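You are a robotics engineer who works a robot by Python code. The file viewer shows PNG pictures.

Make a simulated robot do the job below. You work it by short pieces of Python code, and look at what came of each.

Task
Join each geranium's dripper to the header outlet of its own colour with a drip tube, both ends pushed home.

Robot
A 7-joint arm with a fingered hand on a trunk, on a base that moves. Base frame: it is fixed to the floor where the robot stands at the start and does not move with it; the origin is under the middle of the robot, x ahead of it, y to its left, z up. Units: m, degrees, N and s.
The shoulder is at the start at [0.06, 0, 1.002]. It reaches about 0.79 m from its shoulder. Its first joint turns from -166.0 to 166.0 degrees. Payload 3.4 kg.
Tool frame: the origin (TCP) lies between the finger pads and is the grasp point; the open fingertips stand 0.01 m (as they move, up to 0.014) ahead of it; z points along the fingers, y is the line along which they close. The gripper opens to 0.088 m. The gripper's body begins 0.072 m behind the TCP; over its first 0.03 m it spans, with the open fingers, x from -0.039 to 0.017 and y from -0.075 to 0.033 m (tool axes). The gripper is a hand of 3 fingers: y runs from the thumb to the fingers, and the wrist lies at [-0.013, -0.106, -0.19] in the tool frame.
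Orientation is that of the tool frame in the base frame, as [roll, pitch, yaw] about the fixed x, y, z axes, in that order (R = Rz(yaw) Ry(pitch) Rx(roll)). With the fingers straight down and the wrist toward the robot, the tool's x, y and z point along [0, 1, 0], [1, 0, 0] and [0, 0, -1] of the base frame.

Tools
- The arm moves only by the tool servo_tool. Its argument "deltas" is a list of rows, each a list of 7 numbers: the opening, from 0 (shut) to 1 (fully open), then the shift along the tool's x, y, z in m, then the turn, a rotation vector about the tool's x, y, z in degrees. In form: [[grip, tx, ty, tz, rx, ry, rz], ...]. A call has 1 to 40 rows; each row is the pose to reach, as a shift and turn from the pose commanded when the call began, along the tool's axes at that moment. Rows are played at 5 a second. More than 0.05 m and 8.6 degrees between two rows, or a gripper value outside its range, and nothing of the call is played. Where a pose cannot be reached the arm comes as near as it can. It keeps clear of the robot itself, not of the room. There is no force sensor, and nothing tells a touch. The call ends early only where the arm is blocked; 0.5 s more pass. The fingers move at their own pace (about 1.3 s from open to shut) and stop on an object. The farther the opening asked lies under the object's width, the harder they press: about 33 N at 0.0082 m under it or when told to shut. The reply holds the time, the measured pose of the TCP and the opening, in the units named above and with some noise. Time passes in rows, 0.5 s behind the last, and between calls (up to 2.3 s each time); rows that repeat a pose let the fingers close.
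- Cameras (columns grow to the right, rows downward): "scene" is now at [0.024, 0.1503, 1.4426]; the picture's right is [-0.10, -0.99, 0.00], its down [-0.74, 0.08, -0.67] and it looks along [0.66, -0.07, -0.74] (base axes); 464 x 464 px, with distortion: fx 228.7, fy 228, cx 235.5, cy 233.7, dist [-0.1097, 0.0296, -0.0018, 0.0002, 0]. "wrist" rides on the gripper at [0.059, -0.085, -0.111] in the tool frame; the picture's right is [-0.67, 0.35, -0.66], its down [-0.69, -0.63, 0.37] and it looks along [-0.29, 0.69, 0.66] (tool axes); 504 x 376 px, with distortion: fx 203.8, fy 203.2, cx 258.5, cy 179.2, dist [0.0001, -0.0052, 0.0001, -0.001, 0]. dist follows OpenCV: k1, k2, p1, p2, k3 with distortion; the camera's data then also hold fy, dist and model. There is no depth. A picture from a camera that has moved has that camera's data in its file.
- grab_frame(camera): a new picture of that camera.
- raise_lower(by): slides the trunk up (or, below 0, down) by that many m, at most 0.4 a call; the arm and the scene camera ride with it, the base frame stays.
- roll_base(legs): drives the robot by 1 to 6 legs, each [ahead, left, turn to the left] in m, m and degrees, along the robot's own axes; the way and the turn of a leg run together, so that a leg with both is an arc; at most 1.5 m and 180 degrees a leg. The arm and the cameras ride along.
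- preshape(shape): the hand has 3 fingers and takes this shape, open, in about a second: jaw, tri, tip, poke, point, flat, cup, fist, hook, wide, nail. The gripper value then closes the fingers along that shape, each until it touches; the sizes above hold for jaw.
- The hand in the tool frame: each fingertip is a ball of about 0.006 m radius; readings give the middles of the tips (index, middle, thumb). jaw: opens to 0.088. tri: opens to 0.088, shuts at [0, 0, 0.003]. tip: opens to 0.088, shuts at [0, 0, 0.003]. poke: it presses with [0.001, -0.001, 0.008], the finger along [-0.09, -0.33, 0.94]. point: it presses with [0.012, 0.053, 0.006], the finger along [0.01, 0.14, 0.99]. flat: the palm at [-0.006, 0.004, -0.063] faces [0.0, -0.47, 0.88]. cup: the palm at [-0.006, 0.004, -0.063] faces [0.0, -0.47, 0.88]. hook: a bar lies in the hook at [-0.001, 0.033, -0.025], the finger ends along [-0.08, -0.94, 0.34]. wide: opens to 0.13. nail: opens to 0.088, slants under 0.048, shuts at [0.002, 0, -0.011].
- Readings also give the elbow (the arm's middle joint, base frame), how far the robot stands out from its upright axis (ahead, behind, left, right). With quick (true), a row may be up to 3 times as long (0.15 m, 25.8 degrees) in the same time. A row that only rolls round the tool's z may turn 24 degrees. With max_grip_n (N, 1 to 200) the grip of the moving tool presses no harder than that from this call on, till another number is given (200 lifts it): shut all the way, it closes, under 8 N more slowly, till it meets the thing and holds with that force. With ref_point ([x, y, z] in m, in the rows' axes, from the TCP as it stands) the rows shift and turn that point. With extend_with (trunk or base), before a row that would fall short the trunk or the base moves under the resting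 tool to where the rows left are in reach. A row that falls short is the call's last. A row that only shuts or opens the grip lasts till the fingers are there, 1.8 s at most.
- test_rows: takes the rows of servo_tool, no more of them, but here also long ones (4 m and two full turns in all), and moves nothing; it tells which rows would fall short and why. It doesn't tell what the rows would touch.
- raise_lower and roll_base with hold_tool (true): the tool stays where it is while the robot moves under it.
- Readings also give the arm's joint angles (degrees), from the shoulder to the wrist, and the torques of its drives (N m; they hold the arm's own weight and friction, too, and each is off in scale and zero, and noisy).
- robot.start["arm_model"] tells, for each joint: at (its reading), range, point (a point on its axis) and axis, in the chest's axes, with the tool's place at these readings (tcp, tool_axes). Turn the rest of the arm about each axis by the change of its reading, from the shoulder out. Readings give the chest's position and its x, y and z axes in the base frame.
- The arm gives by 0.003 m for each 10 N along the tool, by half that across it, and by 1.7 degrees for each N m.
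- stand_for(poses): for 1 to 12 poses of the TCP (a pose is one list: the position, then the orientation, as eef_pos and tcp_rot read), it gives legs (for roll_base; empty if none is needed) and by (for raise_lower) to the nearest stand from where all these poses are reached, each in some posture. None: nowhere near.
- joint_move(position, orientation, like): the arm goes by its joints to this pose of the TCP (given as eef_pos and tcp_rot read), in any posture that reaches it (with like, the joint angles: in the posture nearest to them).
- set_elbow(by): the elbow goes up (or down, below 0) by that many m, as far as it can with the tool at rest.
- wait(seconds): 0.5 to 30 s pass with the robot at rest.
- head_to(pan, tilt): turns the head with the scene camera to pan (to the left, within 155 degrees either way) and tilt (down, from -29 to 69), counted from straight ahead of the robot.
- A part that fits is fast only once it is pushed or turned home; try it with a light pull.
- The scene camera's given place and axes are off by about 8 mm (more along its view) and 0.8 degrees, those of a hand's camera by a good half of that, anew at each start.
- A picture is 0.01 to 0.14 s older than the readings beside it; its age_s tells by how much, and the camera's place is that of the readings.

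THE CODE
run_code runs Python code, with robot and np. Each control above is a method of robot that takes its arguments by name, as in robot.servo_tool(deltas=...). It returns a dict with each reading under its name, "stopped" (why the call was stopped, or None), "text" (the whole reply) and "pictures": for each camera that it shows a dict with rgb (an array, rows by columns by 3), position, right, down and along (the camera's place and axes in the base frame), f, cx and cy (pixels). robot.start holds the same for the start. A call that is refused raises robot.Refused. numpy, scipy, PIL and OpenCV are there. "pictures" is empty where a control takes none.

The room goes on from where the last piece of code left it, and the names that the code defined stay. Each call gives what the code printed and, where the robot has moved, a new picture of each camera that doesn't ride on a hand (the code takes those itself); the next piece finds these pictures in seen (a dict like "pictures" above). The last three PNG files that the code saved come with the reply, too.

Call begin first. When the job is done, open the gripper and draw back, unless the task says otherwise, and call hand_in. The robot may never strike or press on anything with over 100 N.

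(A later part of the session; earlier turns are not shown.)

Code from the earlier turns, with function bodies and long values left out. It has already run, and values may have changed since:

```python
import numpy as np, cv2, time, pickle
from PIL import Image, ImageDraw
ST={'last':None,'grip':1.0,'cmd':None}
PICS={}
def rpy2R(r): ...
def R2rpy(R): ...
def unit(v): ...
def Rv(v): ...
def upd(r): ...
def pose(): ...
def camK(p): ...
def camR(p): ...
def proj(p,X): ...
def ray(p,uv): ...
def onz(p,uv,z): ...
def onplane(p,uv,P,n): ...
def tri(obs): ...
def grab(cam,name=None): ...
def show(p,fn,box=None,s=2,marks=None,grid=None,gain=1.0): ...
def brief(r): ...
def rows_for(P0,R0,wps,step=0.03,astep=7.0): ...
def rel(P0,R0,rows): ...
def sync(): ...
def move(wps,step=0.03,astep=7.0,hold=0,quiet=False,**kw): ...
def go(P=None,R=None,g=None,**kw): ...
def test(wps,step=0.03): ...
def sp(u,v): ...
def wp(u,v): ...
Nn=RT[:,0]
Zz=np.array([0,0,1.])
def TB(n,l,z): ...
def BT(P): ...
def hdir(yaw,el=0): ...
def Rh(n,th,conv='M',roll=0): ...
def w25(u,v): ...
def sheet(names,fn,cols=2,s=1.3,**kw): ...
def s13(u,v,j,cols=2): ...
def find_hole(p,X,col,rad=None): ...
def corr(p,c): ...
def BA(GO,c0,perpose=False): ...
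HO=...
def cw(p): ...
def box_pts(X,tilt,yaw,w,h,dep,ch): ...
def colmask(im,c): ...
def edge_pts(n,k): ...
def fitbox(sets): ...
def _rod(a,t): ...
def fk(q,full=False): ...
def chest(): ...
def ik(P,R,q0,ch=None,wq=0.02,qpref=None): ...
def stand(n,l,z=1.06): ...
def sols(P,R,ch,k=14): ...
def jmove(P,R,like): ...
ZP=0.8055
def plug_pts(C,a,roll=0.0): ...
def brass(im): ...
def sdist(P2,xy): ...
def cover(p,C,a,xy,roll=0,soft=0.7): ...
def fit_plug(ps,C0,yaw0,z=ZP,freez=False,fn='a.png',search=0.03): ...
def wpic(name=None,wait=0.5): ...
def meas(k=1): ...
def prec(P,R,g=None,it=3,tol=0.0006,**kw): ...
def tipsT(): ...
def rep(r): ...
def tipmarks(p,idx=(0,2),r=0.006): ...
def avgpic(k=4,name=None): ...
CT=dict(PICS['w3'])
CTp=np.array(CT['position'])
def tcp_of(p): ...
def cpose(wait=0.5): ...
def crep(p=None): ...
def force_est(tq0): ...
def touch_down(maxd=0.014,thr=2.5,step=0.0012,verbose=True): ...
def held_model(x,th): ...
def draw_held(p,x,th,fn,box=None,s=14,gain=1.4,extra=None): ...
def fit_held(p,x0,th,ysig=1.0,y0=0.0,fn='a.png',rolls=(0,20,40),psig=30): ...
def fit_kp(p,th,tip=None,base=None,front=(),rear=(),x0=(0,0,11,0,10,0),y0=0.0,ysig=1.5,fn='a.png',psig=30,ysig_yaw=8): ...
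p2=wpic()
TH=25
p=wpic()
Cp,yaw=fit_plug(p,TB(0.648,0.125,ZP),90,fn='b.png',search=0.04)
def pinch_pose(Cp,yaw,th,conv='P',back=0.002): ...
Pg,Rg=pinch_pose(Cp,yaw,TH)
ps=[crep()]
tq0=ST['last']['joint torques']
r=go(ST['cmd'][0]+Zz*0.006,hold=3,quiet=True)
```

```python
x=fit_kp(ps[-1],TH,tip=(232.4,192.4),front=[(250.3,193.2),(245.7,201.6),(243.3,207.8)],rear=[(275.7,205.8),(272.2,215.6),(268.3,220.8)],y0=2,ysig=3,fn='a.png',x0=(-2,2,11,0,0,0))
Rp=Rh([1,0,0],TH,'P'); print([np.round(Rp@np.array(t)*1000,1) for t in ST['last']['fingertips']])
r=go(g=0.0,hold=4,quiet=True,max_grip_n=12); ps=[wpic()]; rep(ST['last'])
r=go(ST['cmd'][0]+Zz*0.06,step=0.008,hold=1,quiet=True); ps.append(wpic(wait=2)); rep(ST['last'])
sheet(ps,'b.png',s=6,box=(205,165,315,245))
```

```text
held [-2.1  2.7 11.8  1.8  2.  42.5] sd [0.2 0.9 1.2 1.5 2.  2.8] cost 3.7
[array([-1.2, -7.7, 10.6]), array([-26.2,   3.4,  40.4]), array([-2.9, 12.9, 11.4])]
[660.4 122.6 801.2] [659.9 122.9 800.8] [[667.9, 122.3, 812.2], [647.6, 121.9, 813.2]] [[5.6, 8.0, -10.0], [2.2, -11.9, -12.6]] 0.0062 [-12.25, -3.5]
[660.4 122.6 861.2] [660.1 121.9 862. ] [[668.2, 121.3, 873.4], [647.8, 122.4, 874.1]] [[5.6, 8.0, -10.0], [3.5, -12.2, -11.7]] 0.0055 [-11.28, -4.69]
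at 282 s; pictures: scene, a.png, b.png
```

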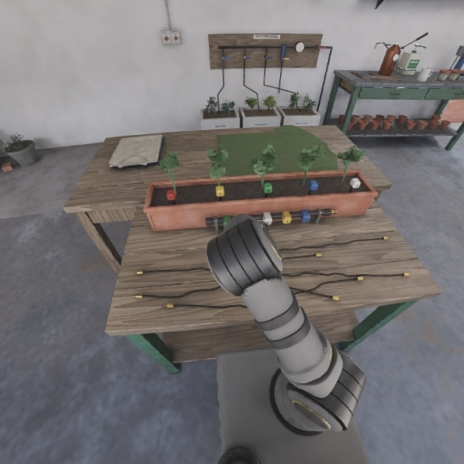

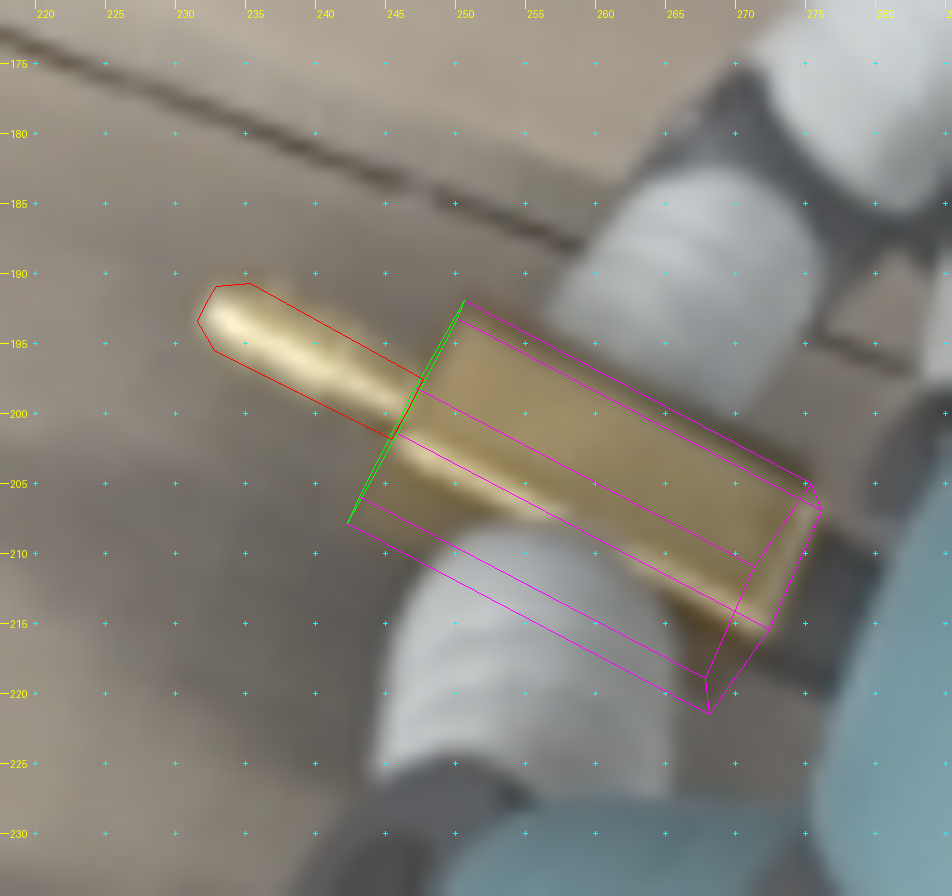

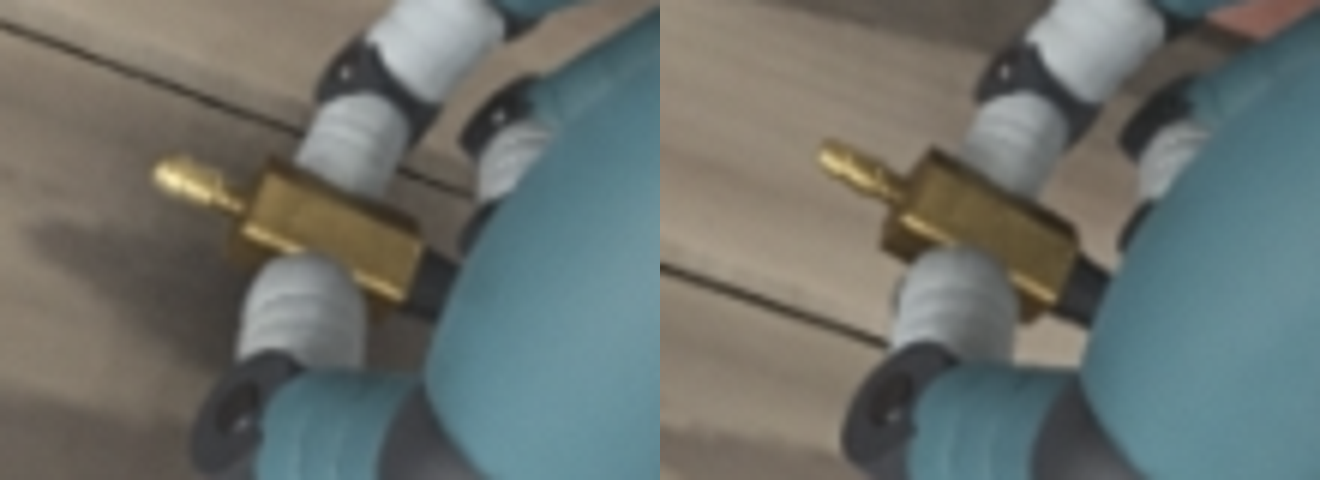

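```python
ps=[]
for n,l,z,yw in [(0.66,0.09,0.86,60),(0.67,0.05,0.855,40),(0.68,0.01,0.85,20),(0.69,-0.04,0.845,0)]:
    r=go(TB(n,l,z),Rh(hdir(yw),TH,'P'),step=0.012,astep=4,quiet=True); ps.append(wpic()); rep(ST['last'])
    if r['width']<0.002: break
sheet(ps,'a.png',s=6,box=(205,165,315,245)); show(ps[-1],'b.png'); print(r['text'])
```

```text
[660.  90. 860.] [660.4  88.9 861.7] [[667.8, 85.7, 873.1], [649.6, 95.2, 873.8]] [[5.6, 8.0, -10.0], [5.1, -12.5, -11.0]] 0.0055 [-10.55, -4.37]
[670.  50. 855.] [668.7  49.4 857. ] [[674.5, 43.9, 868.4], [660.7, 59.0, 869.1]] [[5.6, 8.0, -10.0], [5.1, -12.5, -11.0]] 0.0055 [-10.85, -4.18]
[680.  10. 850.] [679.3  10.2 851.1] [[682.9, 3.0, 862.5], [675.0, 21.9, 863.2]] [[5.6, 8.0, -10.0], [5.1, -12.5, -11.0]] 0.0055 [-11.91, -4.21]
[690. -40. 845.] [690.1 -39.9 846.1] [[690.9, -47.9, 857.5], [690.1, -27.4, 858.2]] [[5.6, 8.0, -10.0], [5.1, -12.5, -11.0]] 0.0055 [-13.35, -4.67]
t: 291.1
eef_pos: [0.6887, 0.059, 0.8462]
tcp_rot: [180.0, -24.8, 8.2]
width: 0.0055
shape: nail
fingertips: [[0.0056, 0.008, -0.01], [-0.0071, -0.0013, -0.0496], [0.0051, -0.0125, -0.011]]
joint angles: [-31.7, 49.5, -29.8, 93.2, 143.3, -33.9, -38.5]
joint torques: [1.04, -12.75, -3.25, -5.0, -0.26, -0.26, 0.04]
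elbow: [0.3383, 0.1471, 1.2103]
joints allow a turn about the tool's z of: [250.0, -80.0]
trunk travel left (down, up): [-0.534, 0.056]
robot x, y, heading: [0.098, 0.0141, 8.1]
stands out: [0.605, 0.273, 0.266, 0.265]
chest position: [0.1018, 0.015, 1.0616]
chest axes: [[0.9902, 0.1395, 0.0], [-0.1395, 0.9902, -0.0008], [-0.0001, 0.0008, 1.0]]
head pan, tilt: [-5.8, 48.1]
at 293 s; pictures: scene, a.png, b.png
```

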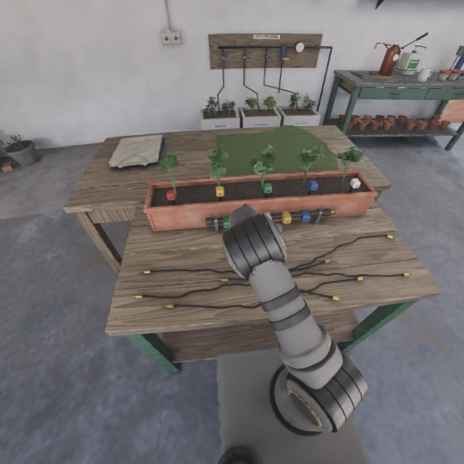

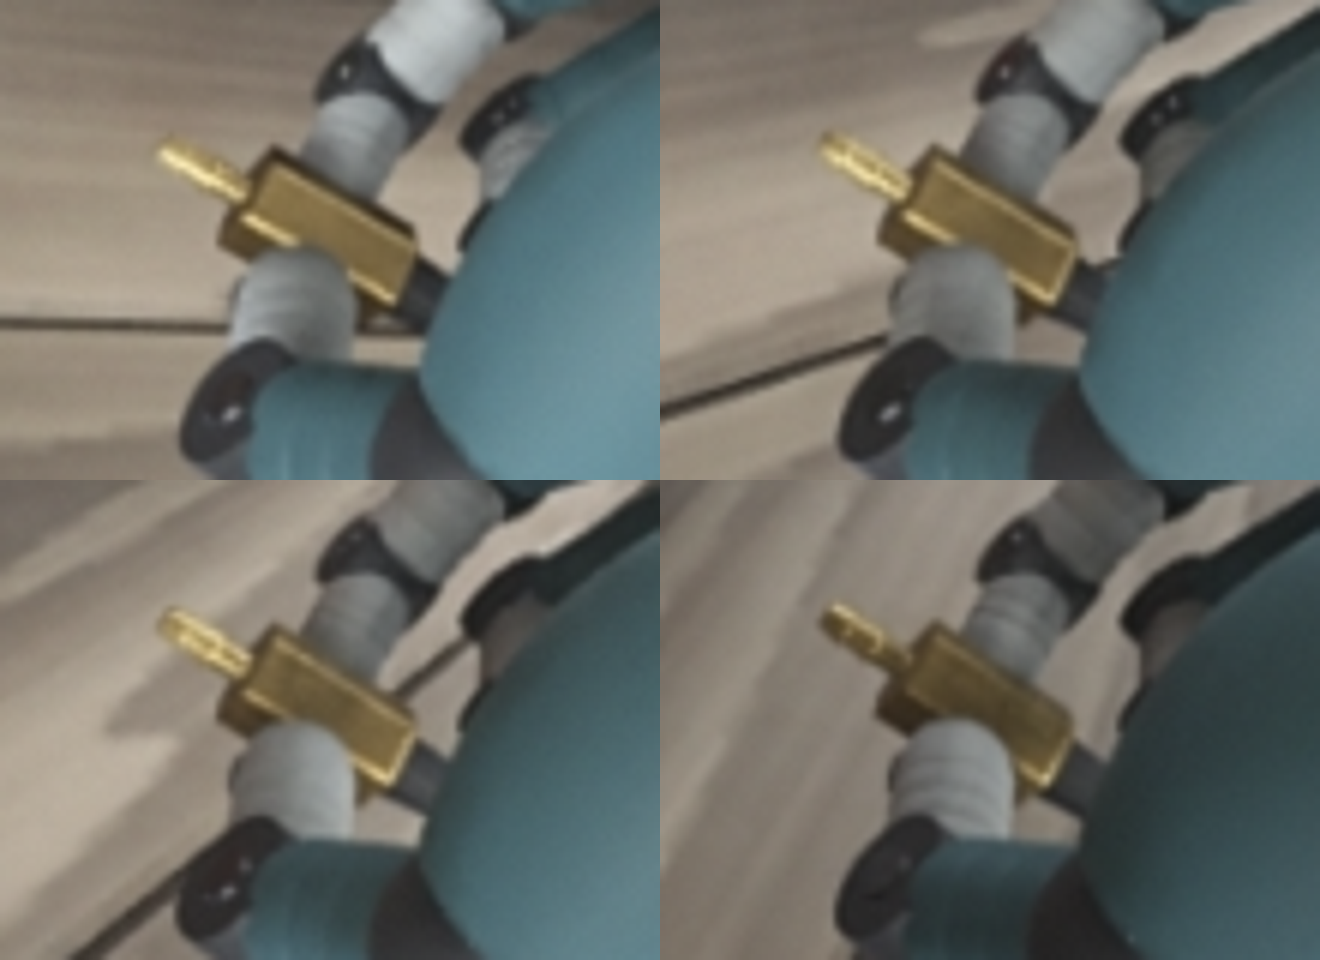

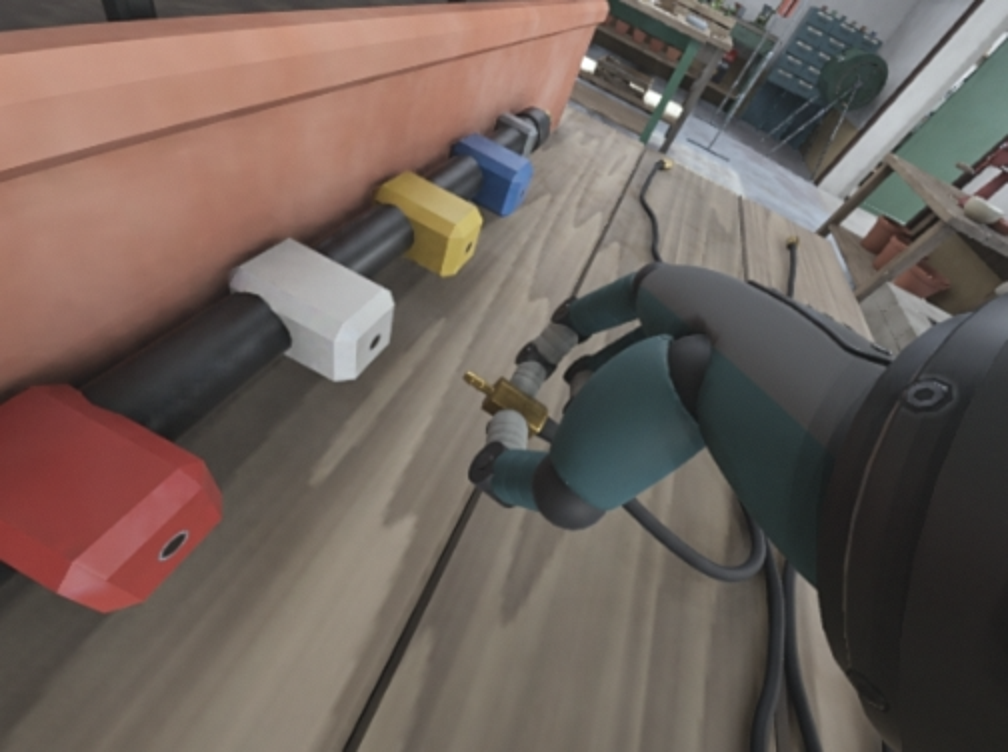

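```python
p=avgpic(); show(p,'a.png',box=(225,175,285,230),s=14,gain=1.5,grid=5); show(ps[2],'b.png',box=(225,175,285,230),s=14,gain=1.4,grid=5)
f=find_hole(p,HO['hw'],'w'); print(f,proj(p,HO['hw'])); f=find_hole(p,HO['hr'],'r'); print(f,proj(p,HO['hr'])); f=find_hole(p,HO['hy'],'y'); print(f,proj(p,HO['hy']))
```

```text
(array([187.0104, 170.6009]), np.float64(0.6812386156648451), np.float64(3.784214124059036)) [[187.     171.7398]]
(array([ 86.3124, 272.2943]), np.float64(0.6987951807228916), np.float64(5.974877376210186)) [[ 85.6572 274.4847]]
(array([237.2066, 125.7664]), np.float64(0.3249211356466877), np.float64(2.7699084857812846)) [[234.134  124.0521]]
at 297 s; pictures: a.png, b.png
```

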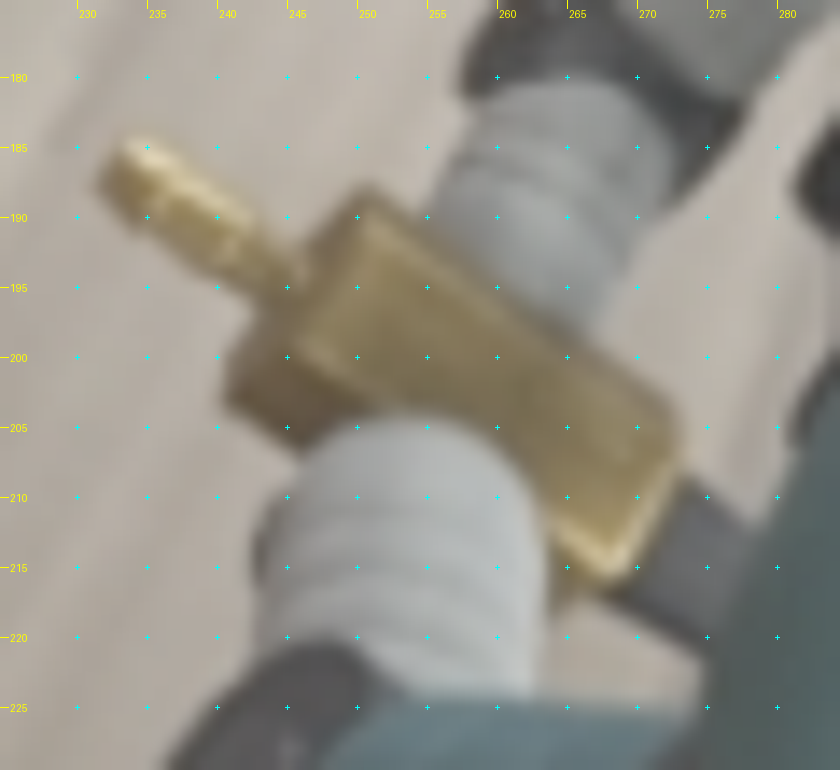

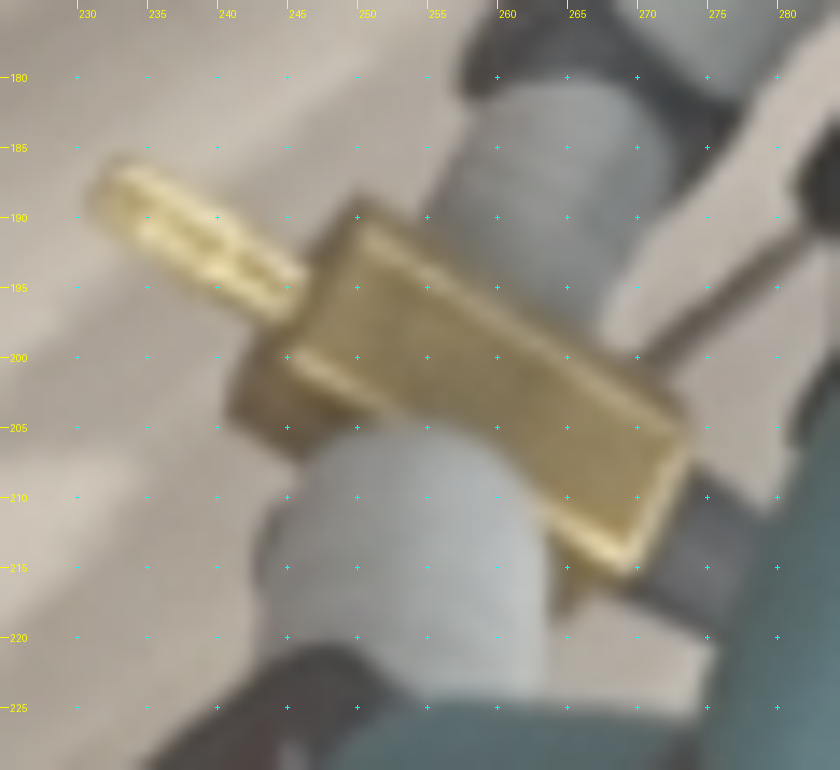

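```python
lib11=r'''
def nose_tool(x,th):
    b,n,C,a=held_model(x,th); return C+a*0.0208,a
def R_for(x,th,yaw=0,el=0,roll=0):
    """hand orientation that points the held plug along hdir(yaw,el)"""
    _,a=nose_tool(x,th); R=Rh(hdir(yaw,el),th,'P',roll); cur=R@a; tgt=hdir(yaw,el)
    ax=np.cross(cur,tgt); an=np.degrees(np.arcsin(np.linalg.norm(ax)))
    return (Rv(unit(ax)*an) if an>1e-3 else np.eye(3))@R
def clearance(P,R):
    pts={'cam':CTp,'wrist':[-0.013,-0.106,-0.19],'body':[0.017,-0.02,-0.085]}
    print({k:np.round(BT(P+R@np.array(v)),3).tolist() for k,v in pts.items()})
def view_ins(p,k,x,th,fn='a.png',s=9,gain=1.3,half=(60,45)):
    T,a=nose_tool(x,th); uv=proj(CT,T)[0]
    line=[HO[k]-Nn*d for d in np.arange(0,0.025,0.003)]
    m=[tuple(q)+((255,0,0),) for q in proj(p,line)]+[tuple(q)+((0,0,255),) for q in proj(CT,[T,T-a*0.0108])]
    return show(p,fn,box=(int(uv[0])-half[0]+10,int(uv[1])-half[1]+8,int(uv[0])+half[0]+10,int(uv[1])+half[1]+8),s=s,gain=gain,marks=m,grid=10)
'''
open('lib11.py','w').write(lib11); exec(lib11)
x=fit_kp(p,TH,tip=(232.4,186.1),front=[(250.6,187.5),(250.3,190.3),(245.3,198.6),(240.4,203)],rear=[(272.6,203),(273.2,206.4),(268.6,216),(264,218.5)],y0=2.2,ysig=1.2,fn='b.png',x0=(-2,2,11,0,5,0))
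T,a=nose_tool(x,TH); Ri=R_for(x,TH); Pi=HO['hw']-Ri@T
clearance(Pi+Nn*0.011,Ri)
```

```text
held [ 0.5  1.7 12.6  3.2 14.7 32.6] sd [0.2 0.7 1.  1.5 1.8 2.5] cost 3.2
{'cam': [0.773, 0.045, 0.958], 'wrist': [0.691, 0.067, 1.022], 'body': [0.735, -0.022, 0.924]}
at 297 s; pictures: b.png
```

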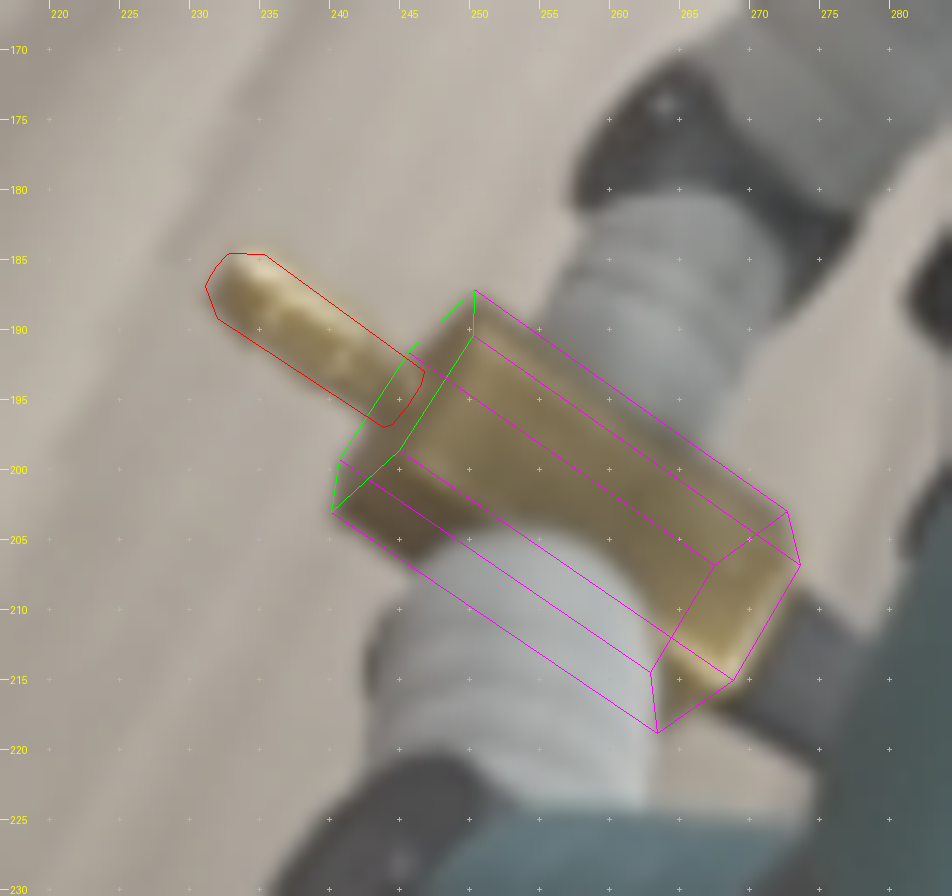

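```python
print(BT(tri([(cw(PICS['c15']),s13(862,529,3)),(cw(PICS['c16']),s13(328,1022,4)),(cw(PICS['c3']),s13(992,684,3))])[0]))
Ri=R_for(x,TH,el=2); Pi=HO['hw']-Ri@T
r=go(Pi-Nn*0.025,Ri,step=0.008,astep=3,quiet=True); p0=wpic(); crep(p0)
r=go(Pi-Nn*0.012,Ri,step=0.005,hold=1); upd(robot.wait(seconds=0.5)); p=avgpic(); crep(p)
view_ins(p,'hw',x,TH); draw_held(p,x,TH,'b.png')
```

```text
[0.7996 0.4386 0.9131]
cmd [696.7 -42.1 837.1] cam-cmd [-1.3  1.  -0.6] [-0.19 -0.1   0.14] read-cmd [-1.4 -1.5  0.3] w 0.0057 tq [0.55, -15.15, -1.83, -5.54, -0.45, -0.17, 0.0]
t 303.4 P [0.7083 0.059  0.8382] rpy [179.5, -12.4, 5.3] err mm [-0.1 -0.5  1.1] deg [-0.2 -0.2  0.1] w 0.0057 q [-13.1, 56.2, -8.4, 70.8, 140.7, -56.9, -51.4]
cmd [709.7 -42.1 837.1] cam-cmd [-2.8  0.3  0.3] [-0.18 -0.1  -0.03] read-cmd [-0.2 -0.3  0.9] w 0.0057 tq [0.4, -15.74, -1.18, -5.96, -0.45, -0.13, 0.0]
at 304 s; pictures: scene, a.png, b.png
```

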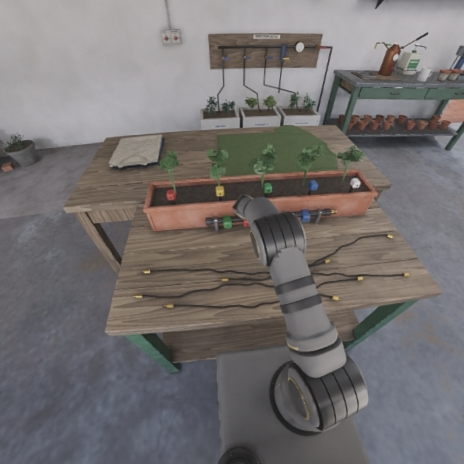

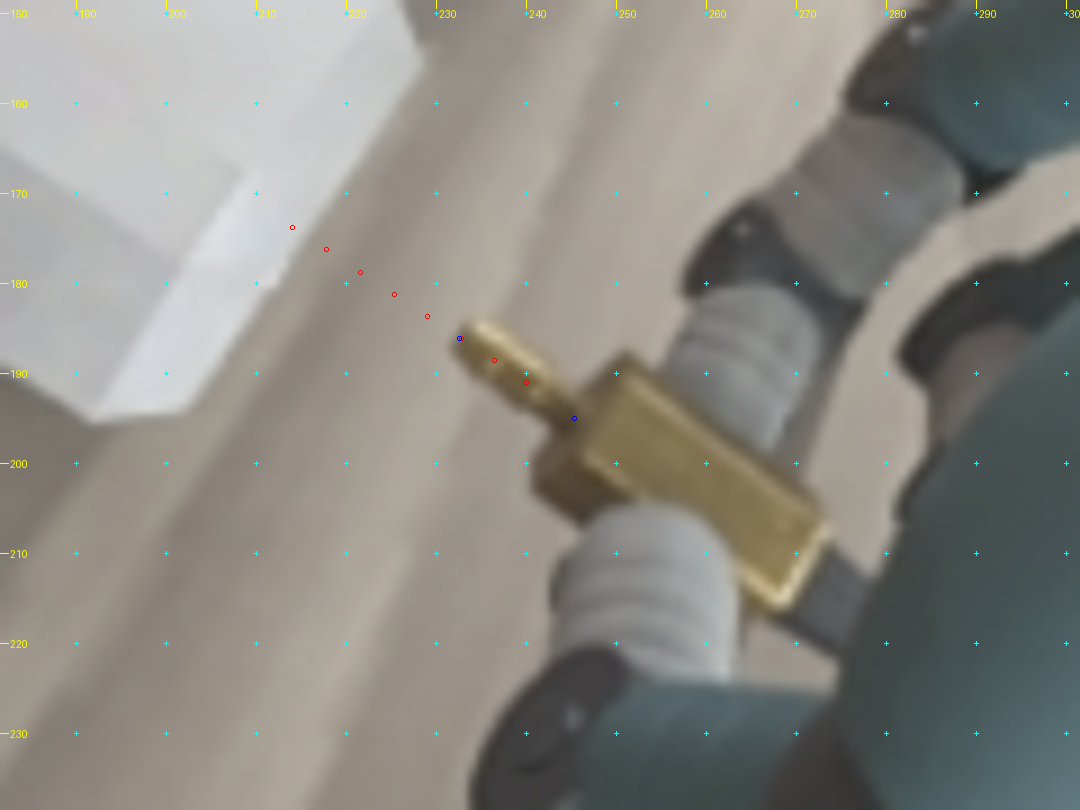

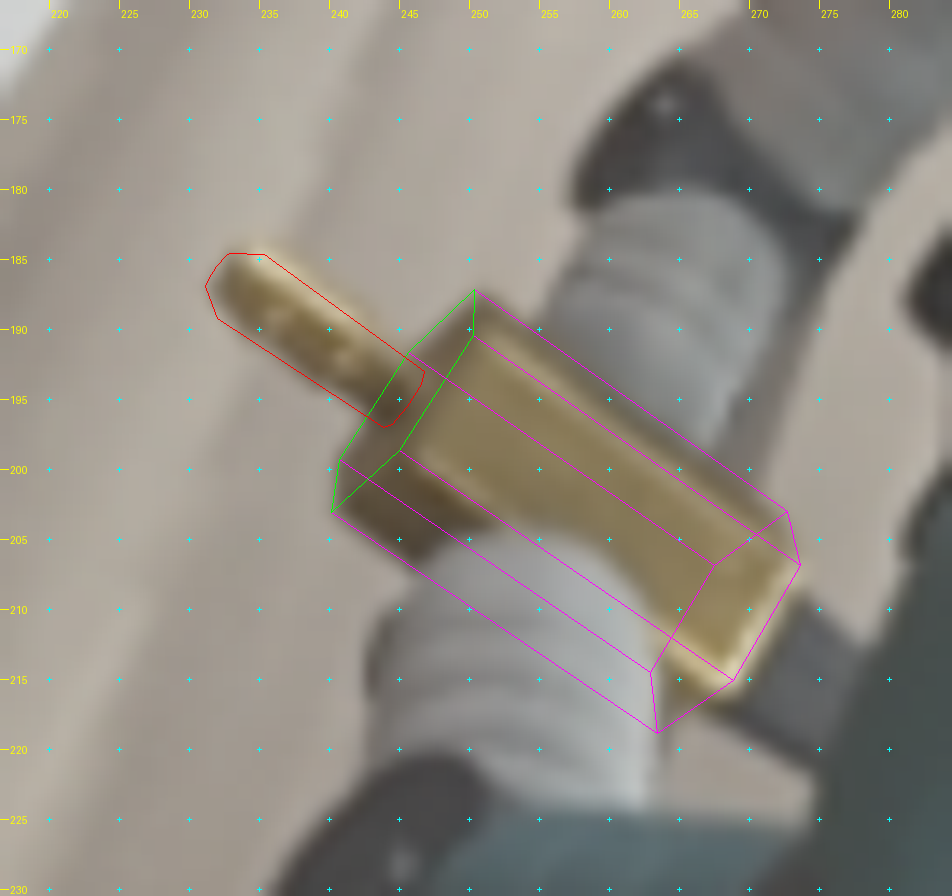

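```python
lib12=r'''
def blk(k): return box_pts(HO[k],0,0,*((0.030,0.030,0.045,0.004) if k[0]=='h' else (0.026,0.026,0.032,0.004)))
def view_ins(p,k,x,th,fn='a.png',s=8,gain=1.2,box=(180,135,290,230)):
    T,a=nose_tool(x,th)
    line=[HO[k]-Nn*d for d in np.arange(0,0.025,0.003)]
    m=[tuple(q)+((255,0,0),) for q in proj(p,line)]+[tuple(q)+((0,0,255),) for q in proj(CT,[T,T-a*0.0108])]+[tuple(q)+((255,0,255),) for q in proj(p,blk(k))]
    return show(p,fn,box=box,s=s,gain=gain,marks=m,grid=10)
def tile(ims,fn,cols=2):
    w,h=ims[0].size; I=Image.new('RGB',(w*cols,h*((len(ims)+cols-1)//cols)))
    for j,im in enumerate(ims): I.paste(im,((j%cols)*w,(j//cols)*h))
    I.save(fn)
def nose_err(p,k,x,th):
    P,R=tcp_of(p); return np.round(BT(P+R@nose_tool(x,th)[0]-HO[k])*1000,1)
'''
open('lib12.py','w').write(lib12); exec(lib12)
ims=[view_ins(p,'hw',x,TH,None,s=6)]
tq0=ST['last']['joint torques']
for d in (0.008,0.004,0.003):
    r=go(ST['cmd'][0]+Nn*d,step=0.002,quiet=True); p=wpic(); print(nose_err(p,'hw',x,TH),np.round(force_est(tq0),1),ST['last']['fingertips'][::2]); ims.append(view_ins(p,'hw',x,TH,None,s=6))
tile(ims,'a.png')
```

```text
[-5.5 -1.1 -0.1] [-0.1 -0.1 -0.7] [[0.0056, 0.008, -0.01], [0.0051, -0.0125, -0.011]]
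[-2.1 -1.2 -0.2] [ 0.2 -0.1 -0.7] [[0.0056, 0.008, -0.01], [0.0051, -0.0125, -0.011]]
[ 0.9 -0.9 -0.1] [-0.6 -0.  -1.7] [[0.0056, 0.008, -0.01], [0.0036, -0.0111, -0.0122]]
at 310 s; pictures: scene, a.png
```

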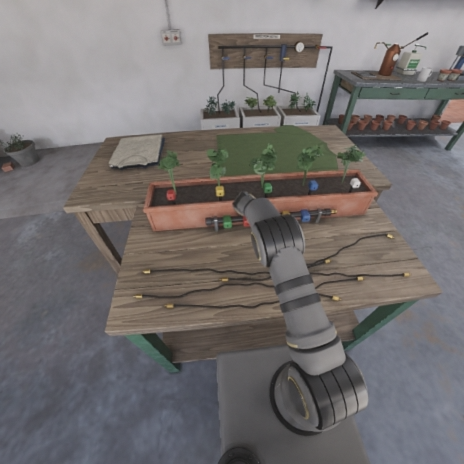

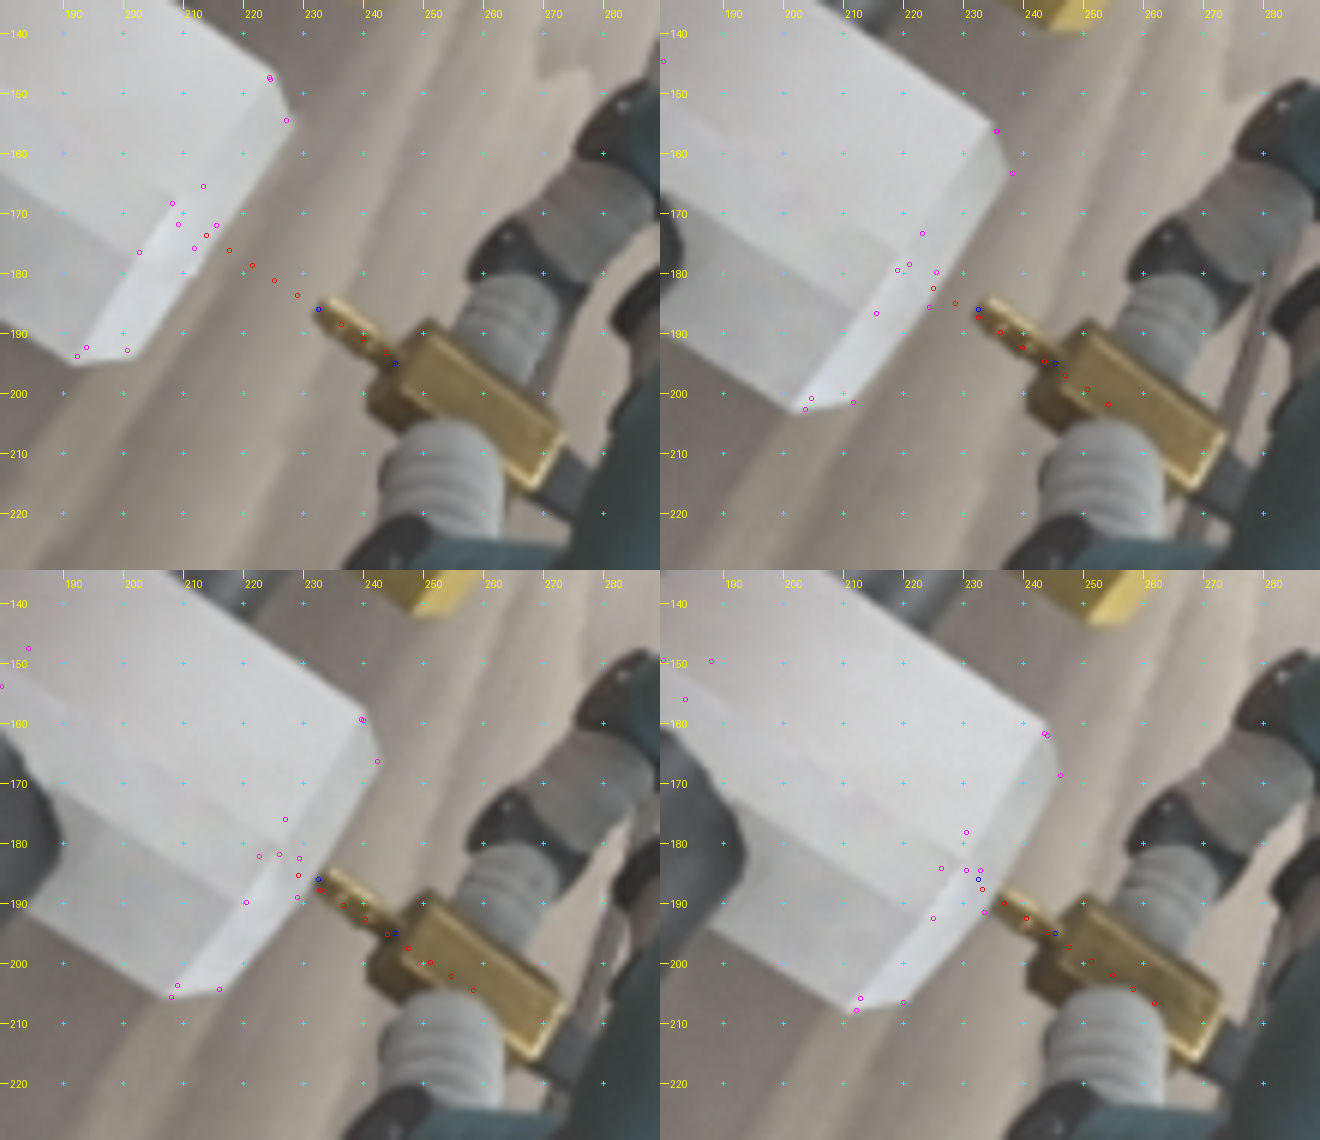

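```python
IB=(205,160,295,230)
ims=[]
for d in (0.002,0.002,0.002,0.002):
    r=go(ST['cmd'][0]+Nn*d,step=0.002,quiet=True); p=wpic(); F=force_est(tq0); print(nose_err(p,'hw',x,TH),np.round(F,1),ST['last']['fingertips'][::2],r['width']); ims.append(view_ins(p,'hw',x,TH,None,s=7,box=IB))
    if F[0]<-6: break
tile(ims,'a.png')
```

```text
[ 1.7 -1.8 -0.2] [-3.  -0.6 -2.3] [[0.0056, 0.008, -0.01], [0.0036, -0.0111, -0.0122]] 0.0047
[ 4.1 -2.3 -1.3] [-4.4 -0.9 -2.4] [[0.0056, 0.008, -0.01], [0.0036, -0.0111, -0.0122]] 0.0046
[ 3.7 -1.  -0.8] [-6.4 -1.1 -2.5] [[0.0056, 0.008, -0.01], [0.003, -0.0106, -0.0121]] 0.0046
at 313 s; pictures: scene, a.png
```

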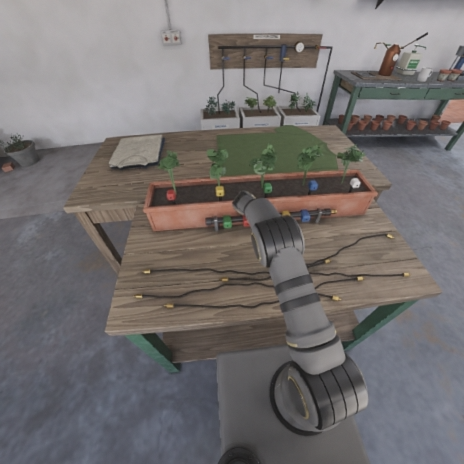

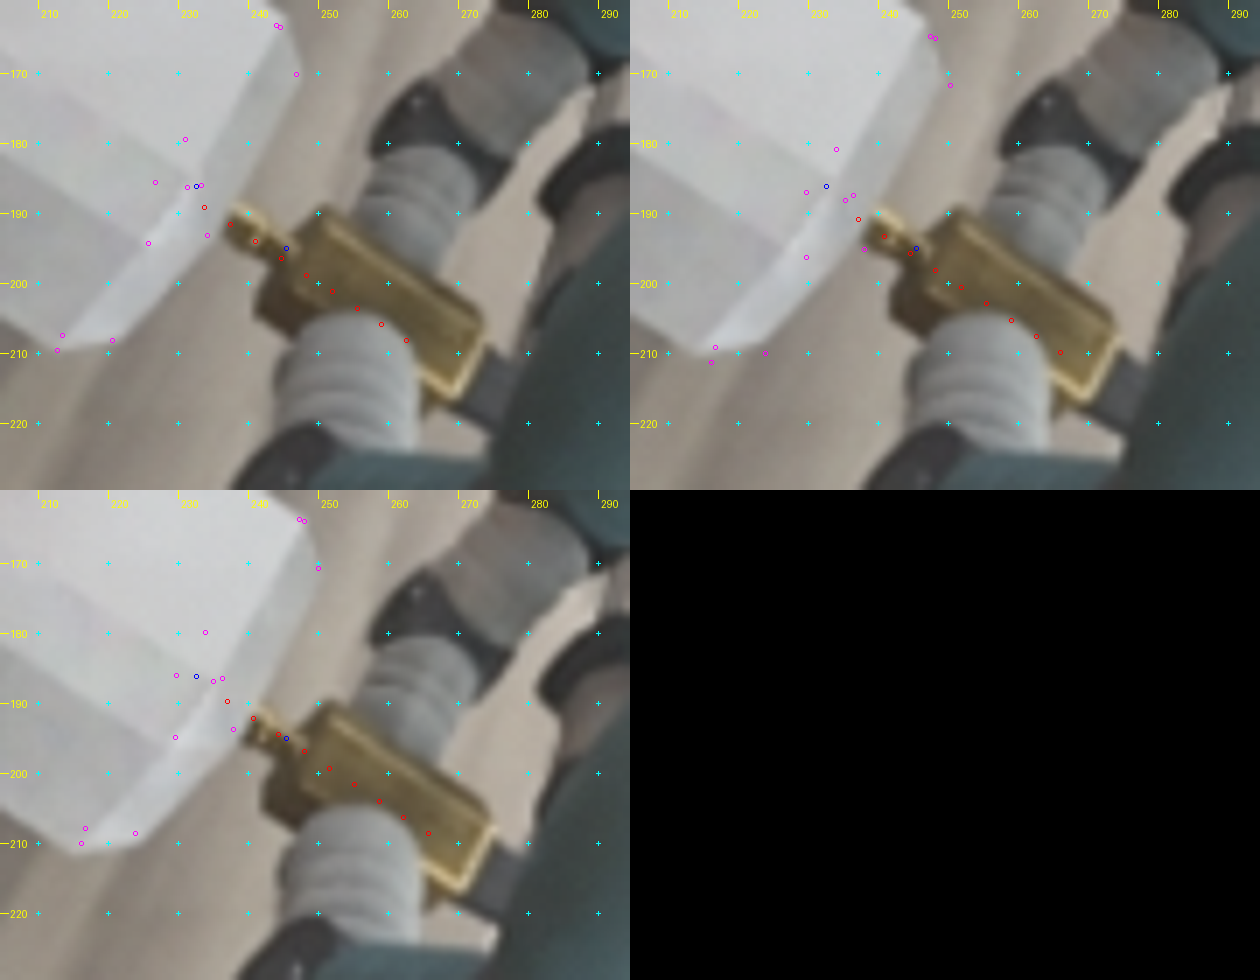

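```python
ims=[]
for d in (0.002,0.002,0.002,0.002):
    r=go(ST['cmd'][0]+Nn*d,step=0.002,quiet=True); p=wpic(); F=force_est(tq0); print(nose_err(p,'hw',x,TH),np.round(F,1),ST['last']['fingertips'][::2],r['width']); ims.append(view_ins(p,'hw',x,TH,None,s=7,box=IB))
    if F[0]<-13 or r['width']<0.002: break
tile(ims,'a.png')
```

```text
[ 6.5 -1.  -0.7] [-9.3 -0.9 -3.5] [[0.0056, 0.008, -0.01], [0.0048, -0.0114, -0.0121]] 0.0046
[ 8.8 -1.6  0. ] [-11.7  -0.2  -3.7] [[0.0056, 0.008, -0.01], [0.0023, -0.0111, -0.0119]] 0.0048
[10.6  0.1 -0. ] [-11.5  -0.6  -2.7] [[0.0056, 0.008, -0.01], [0.0023, -0.0111, -0.0119]] 0.0048
[13.  -0.5  0.3] [-11.5  -1.   -3.5] [[0.0056, 0.008, -0.01], [0.0023, -0.0111, -0.0119]] 0.0049
at 317 s; pictures: scene, a.png
```

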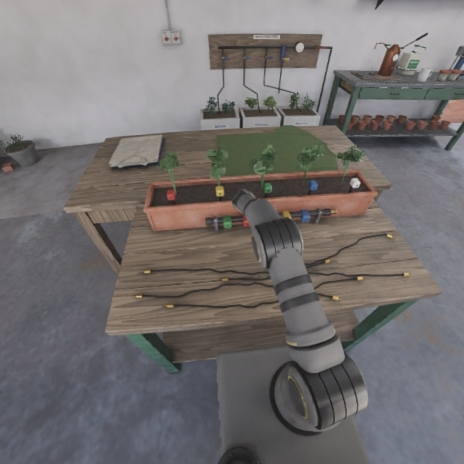

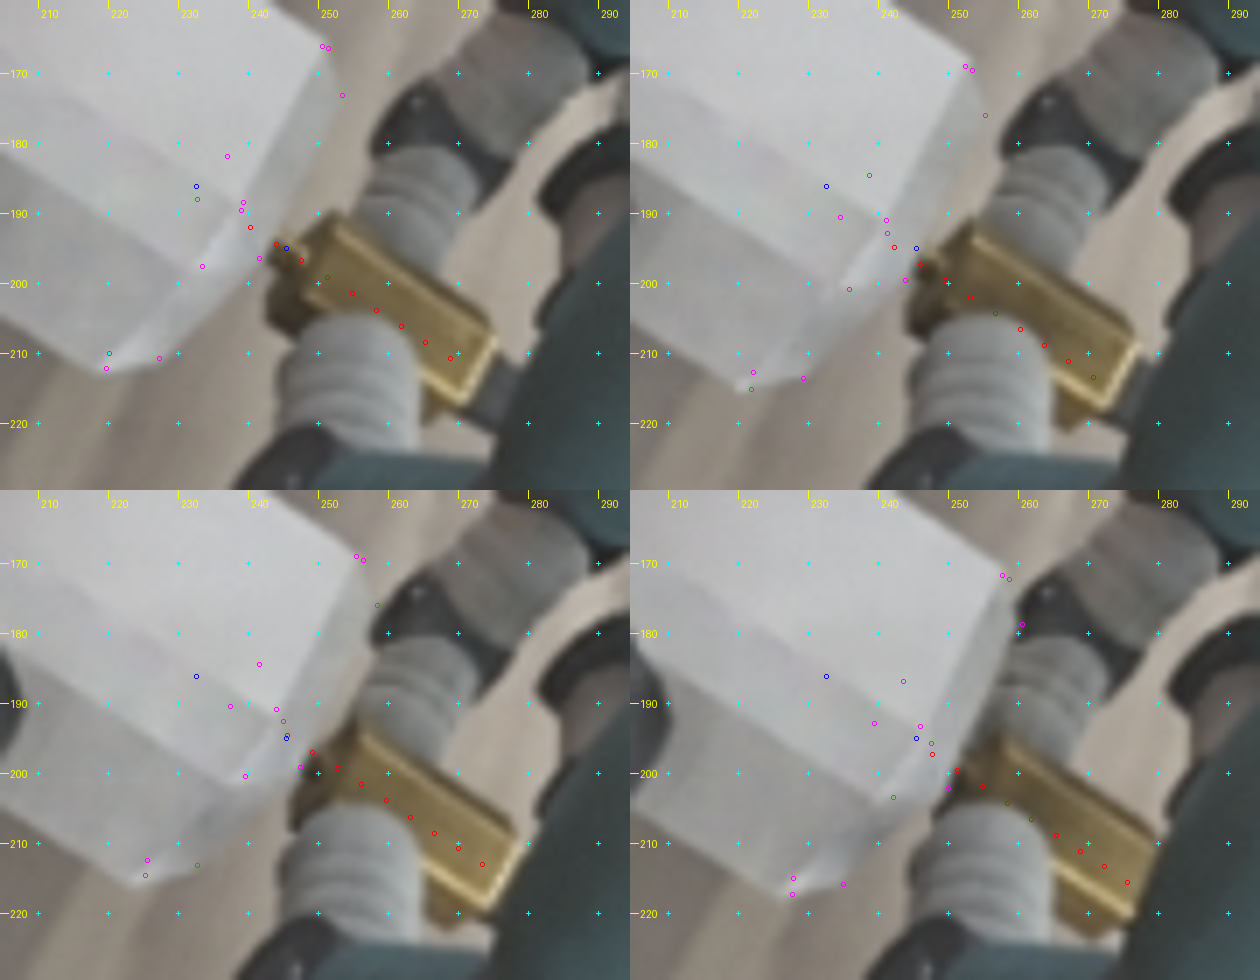

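```python
ims=[]
for d in (-0.002,-0.002,-0.002,-0.002):
    r=go(ST['cmd'][0]+Nn*d,step=0.002,quiet=True); p=wpic(); F=force_est(tq0); print(nose_err(p,'hw',x,TH),np.round(F,1),ST['last']['fingertips'][::2],r['width']); ims.append(view_ins(p,'hw',x,TH,None,s=7,box=IB))
    if F[0]>4: break
tile(ims,'a.png')
```

```text
[11.9 -0.4 -0.3] [-6.6 -0.5 -3.6] [[0.0056, 0.008, -0.01], [0.0036, -0.0112, -0.012]] 0.0048
[10.3 -1.3 -0.4] [-3.8 -0.5 -3.4] [[0.0056, 0.008, -0.01], [0.0036, -0.0112, -0.012]] 0.0049
[10.4  0.4  0.1] [-0.3 -0.7 -1.5] [[0.0056, 0.008, -0.01], [0.0056, -0.011, -0.0118]] 0.0049
[10.6  0.7 -1.3] [ 3.5  0.4 -1.6] [[0.0056, 0.008, -0.01], [0.0061, -0.0107, -0.0114]] 0.0048
at 321 s; pictures: scene, a.png
```

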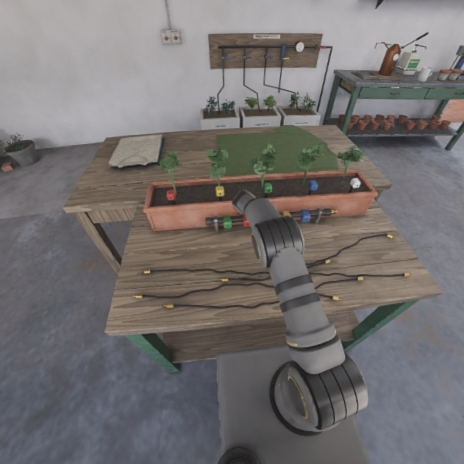

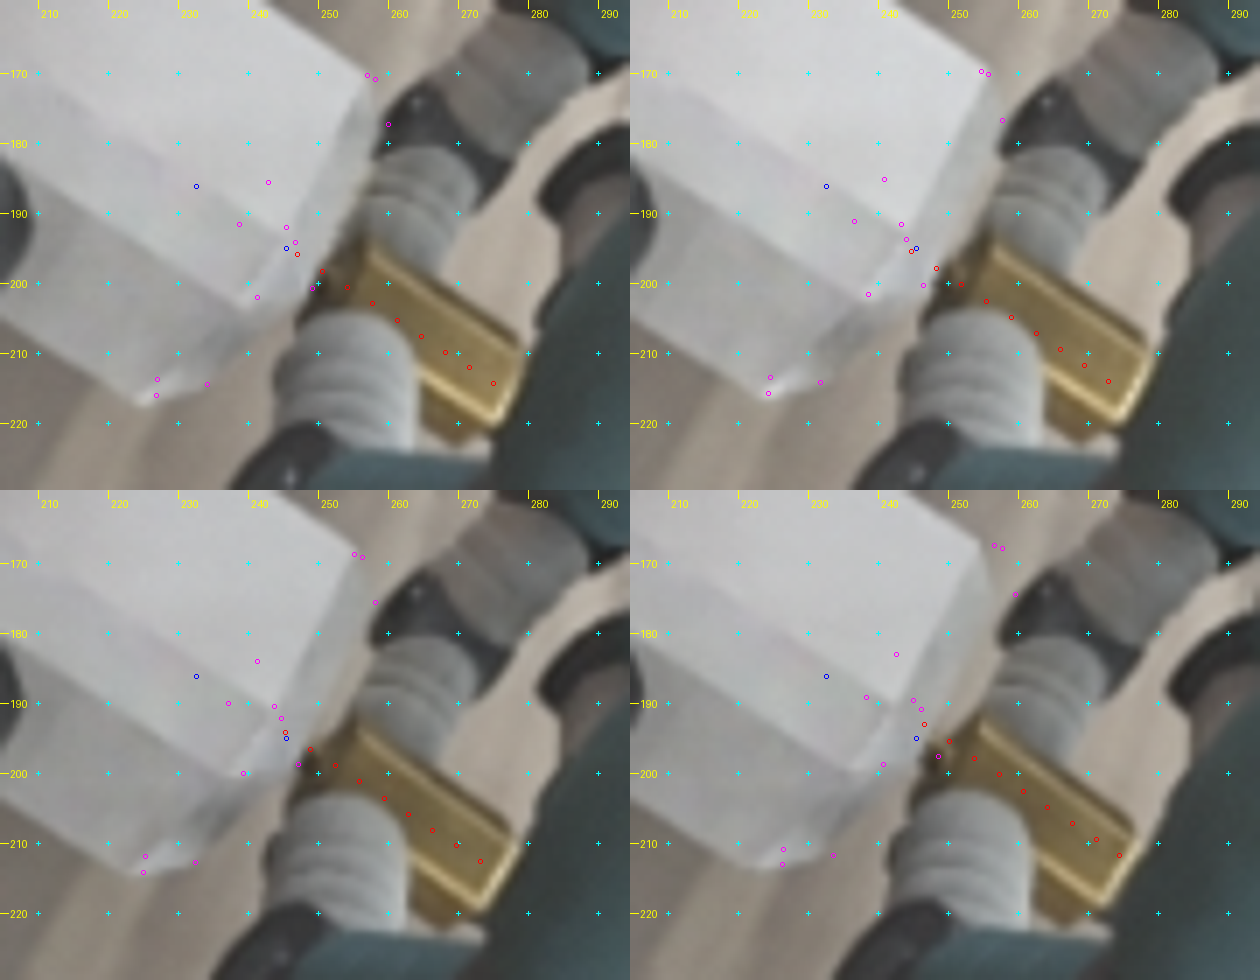

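```python
r=go(ST['cmd'][0]+Nn*0.002,quiet=True)
r=go(g=0.22,hold=2,quiet=True); p=wpic(); ims=[view_ins(p,'hw',x,TH,None,s=7,box=IB)]
r=go(ST['cmd'][0]-Nn*0.022,step=0.005,quiet=True); upd(robot.wait(seconds=0.5)); p=avgpic(); print(tipsT()); ims.append(view_ins(p,'hw',x,TH,None,s=7,box=IB))
tile(ims,'a.png'); show(p,'b.png',box=(205,160,275,220),s=13,gain=1.4,grid=5,marks=proj(p,[HO['hw']-Nn*d for d in (0,0.005,0.01,0.02,0.025)]))
```

```text
[[ 0.7102 -0.0592  0.8473]
 [ 0.6964 -0.0388  0.8742]
 [ 0.712  -0.0262  0.8495]]
at 326 s; pictures: scene, a.png, b.png
```

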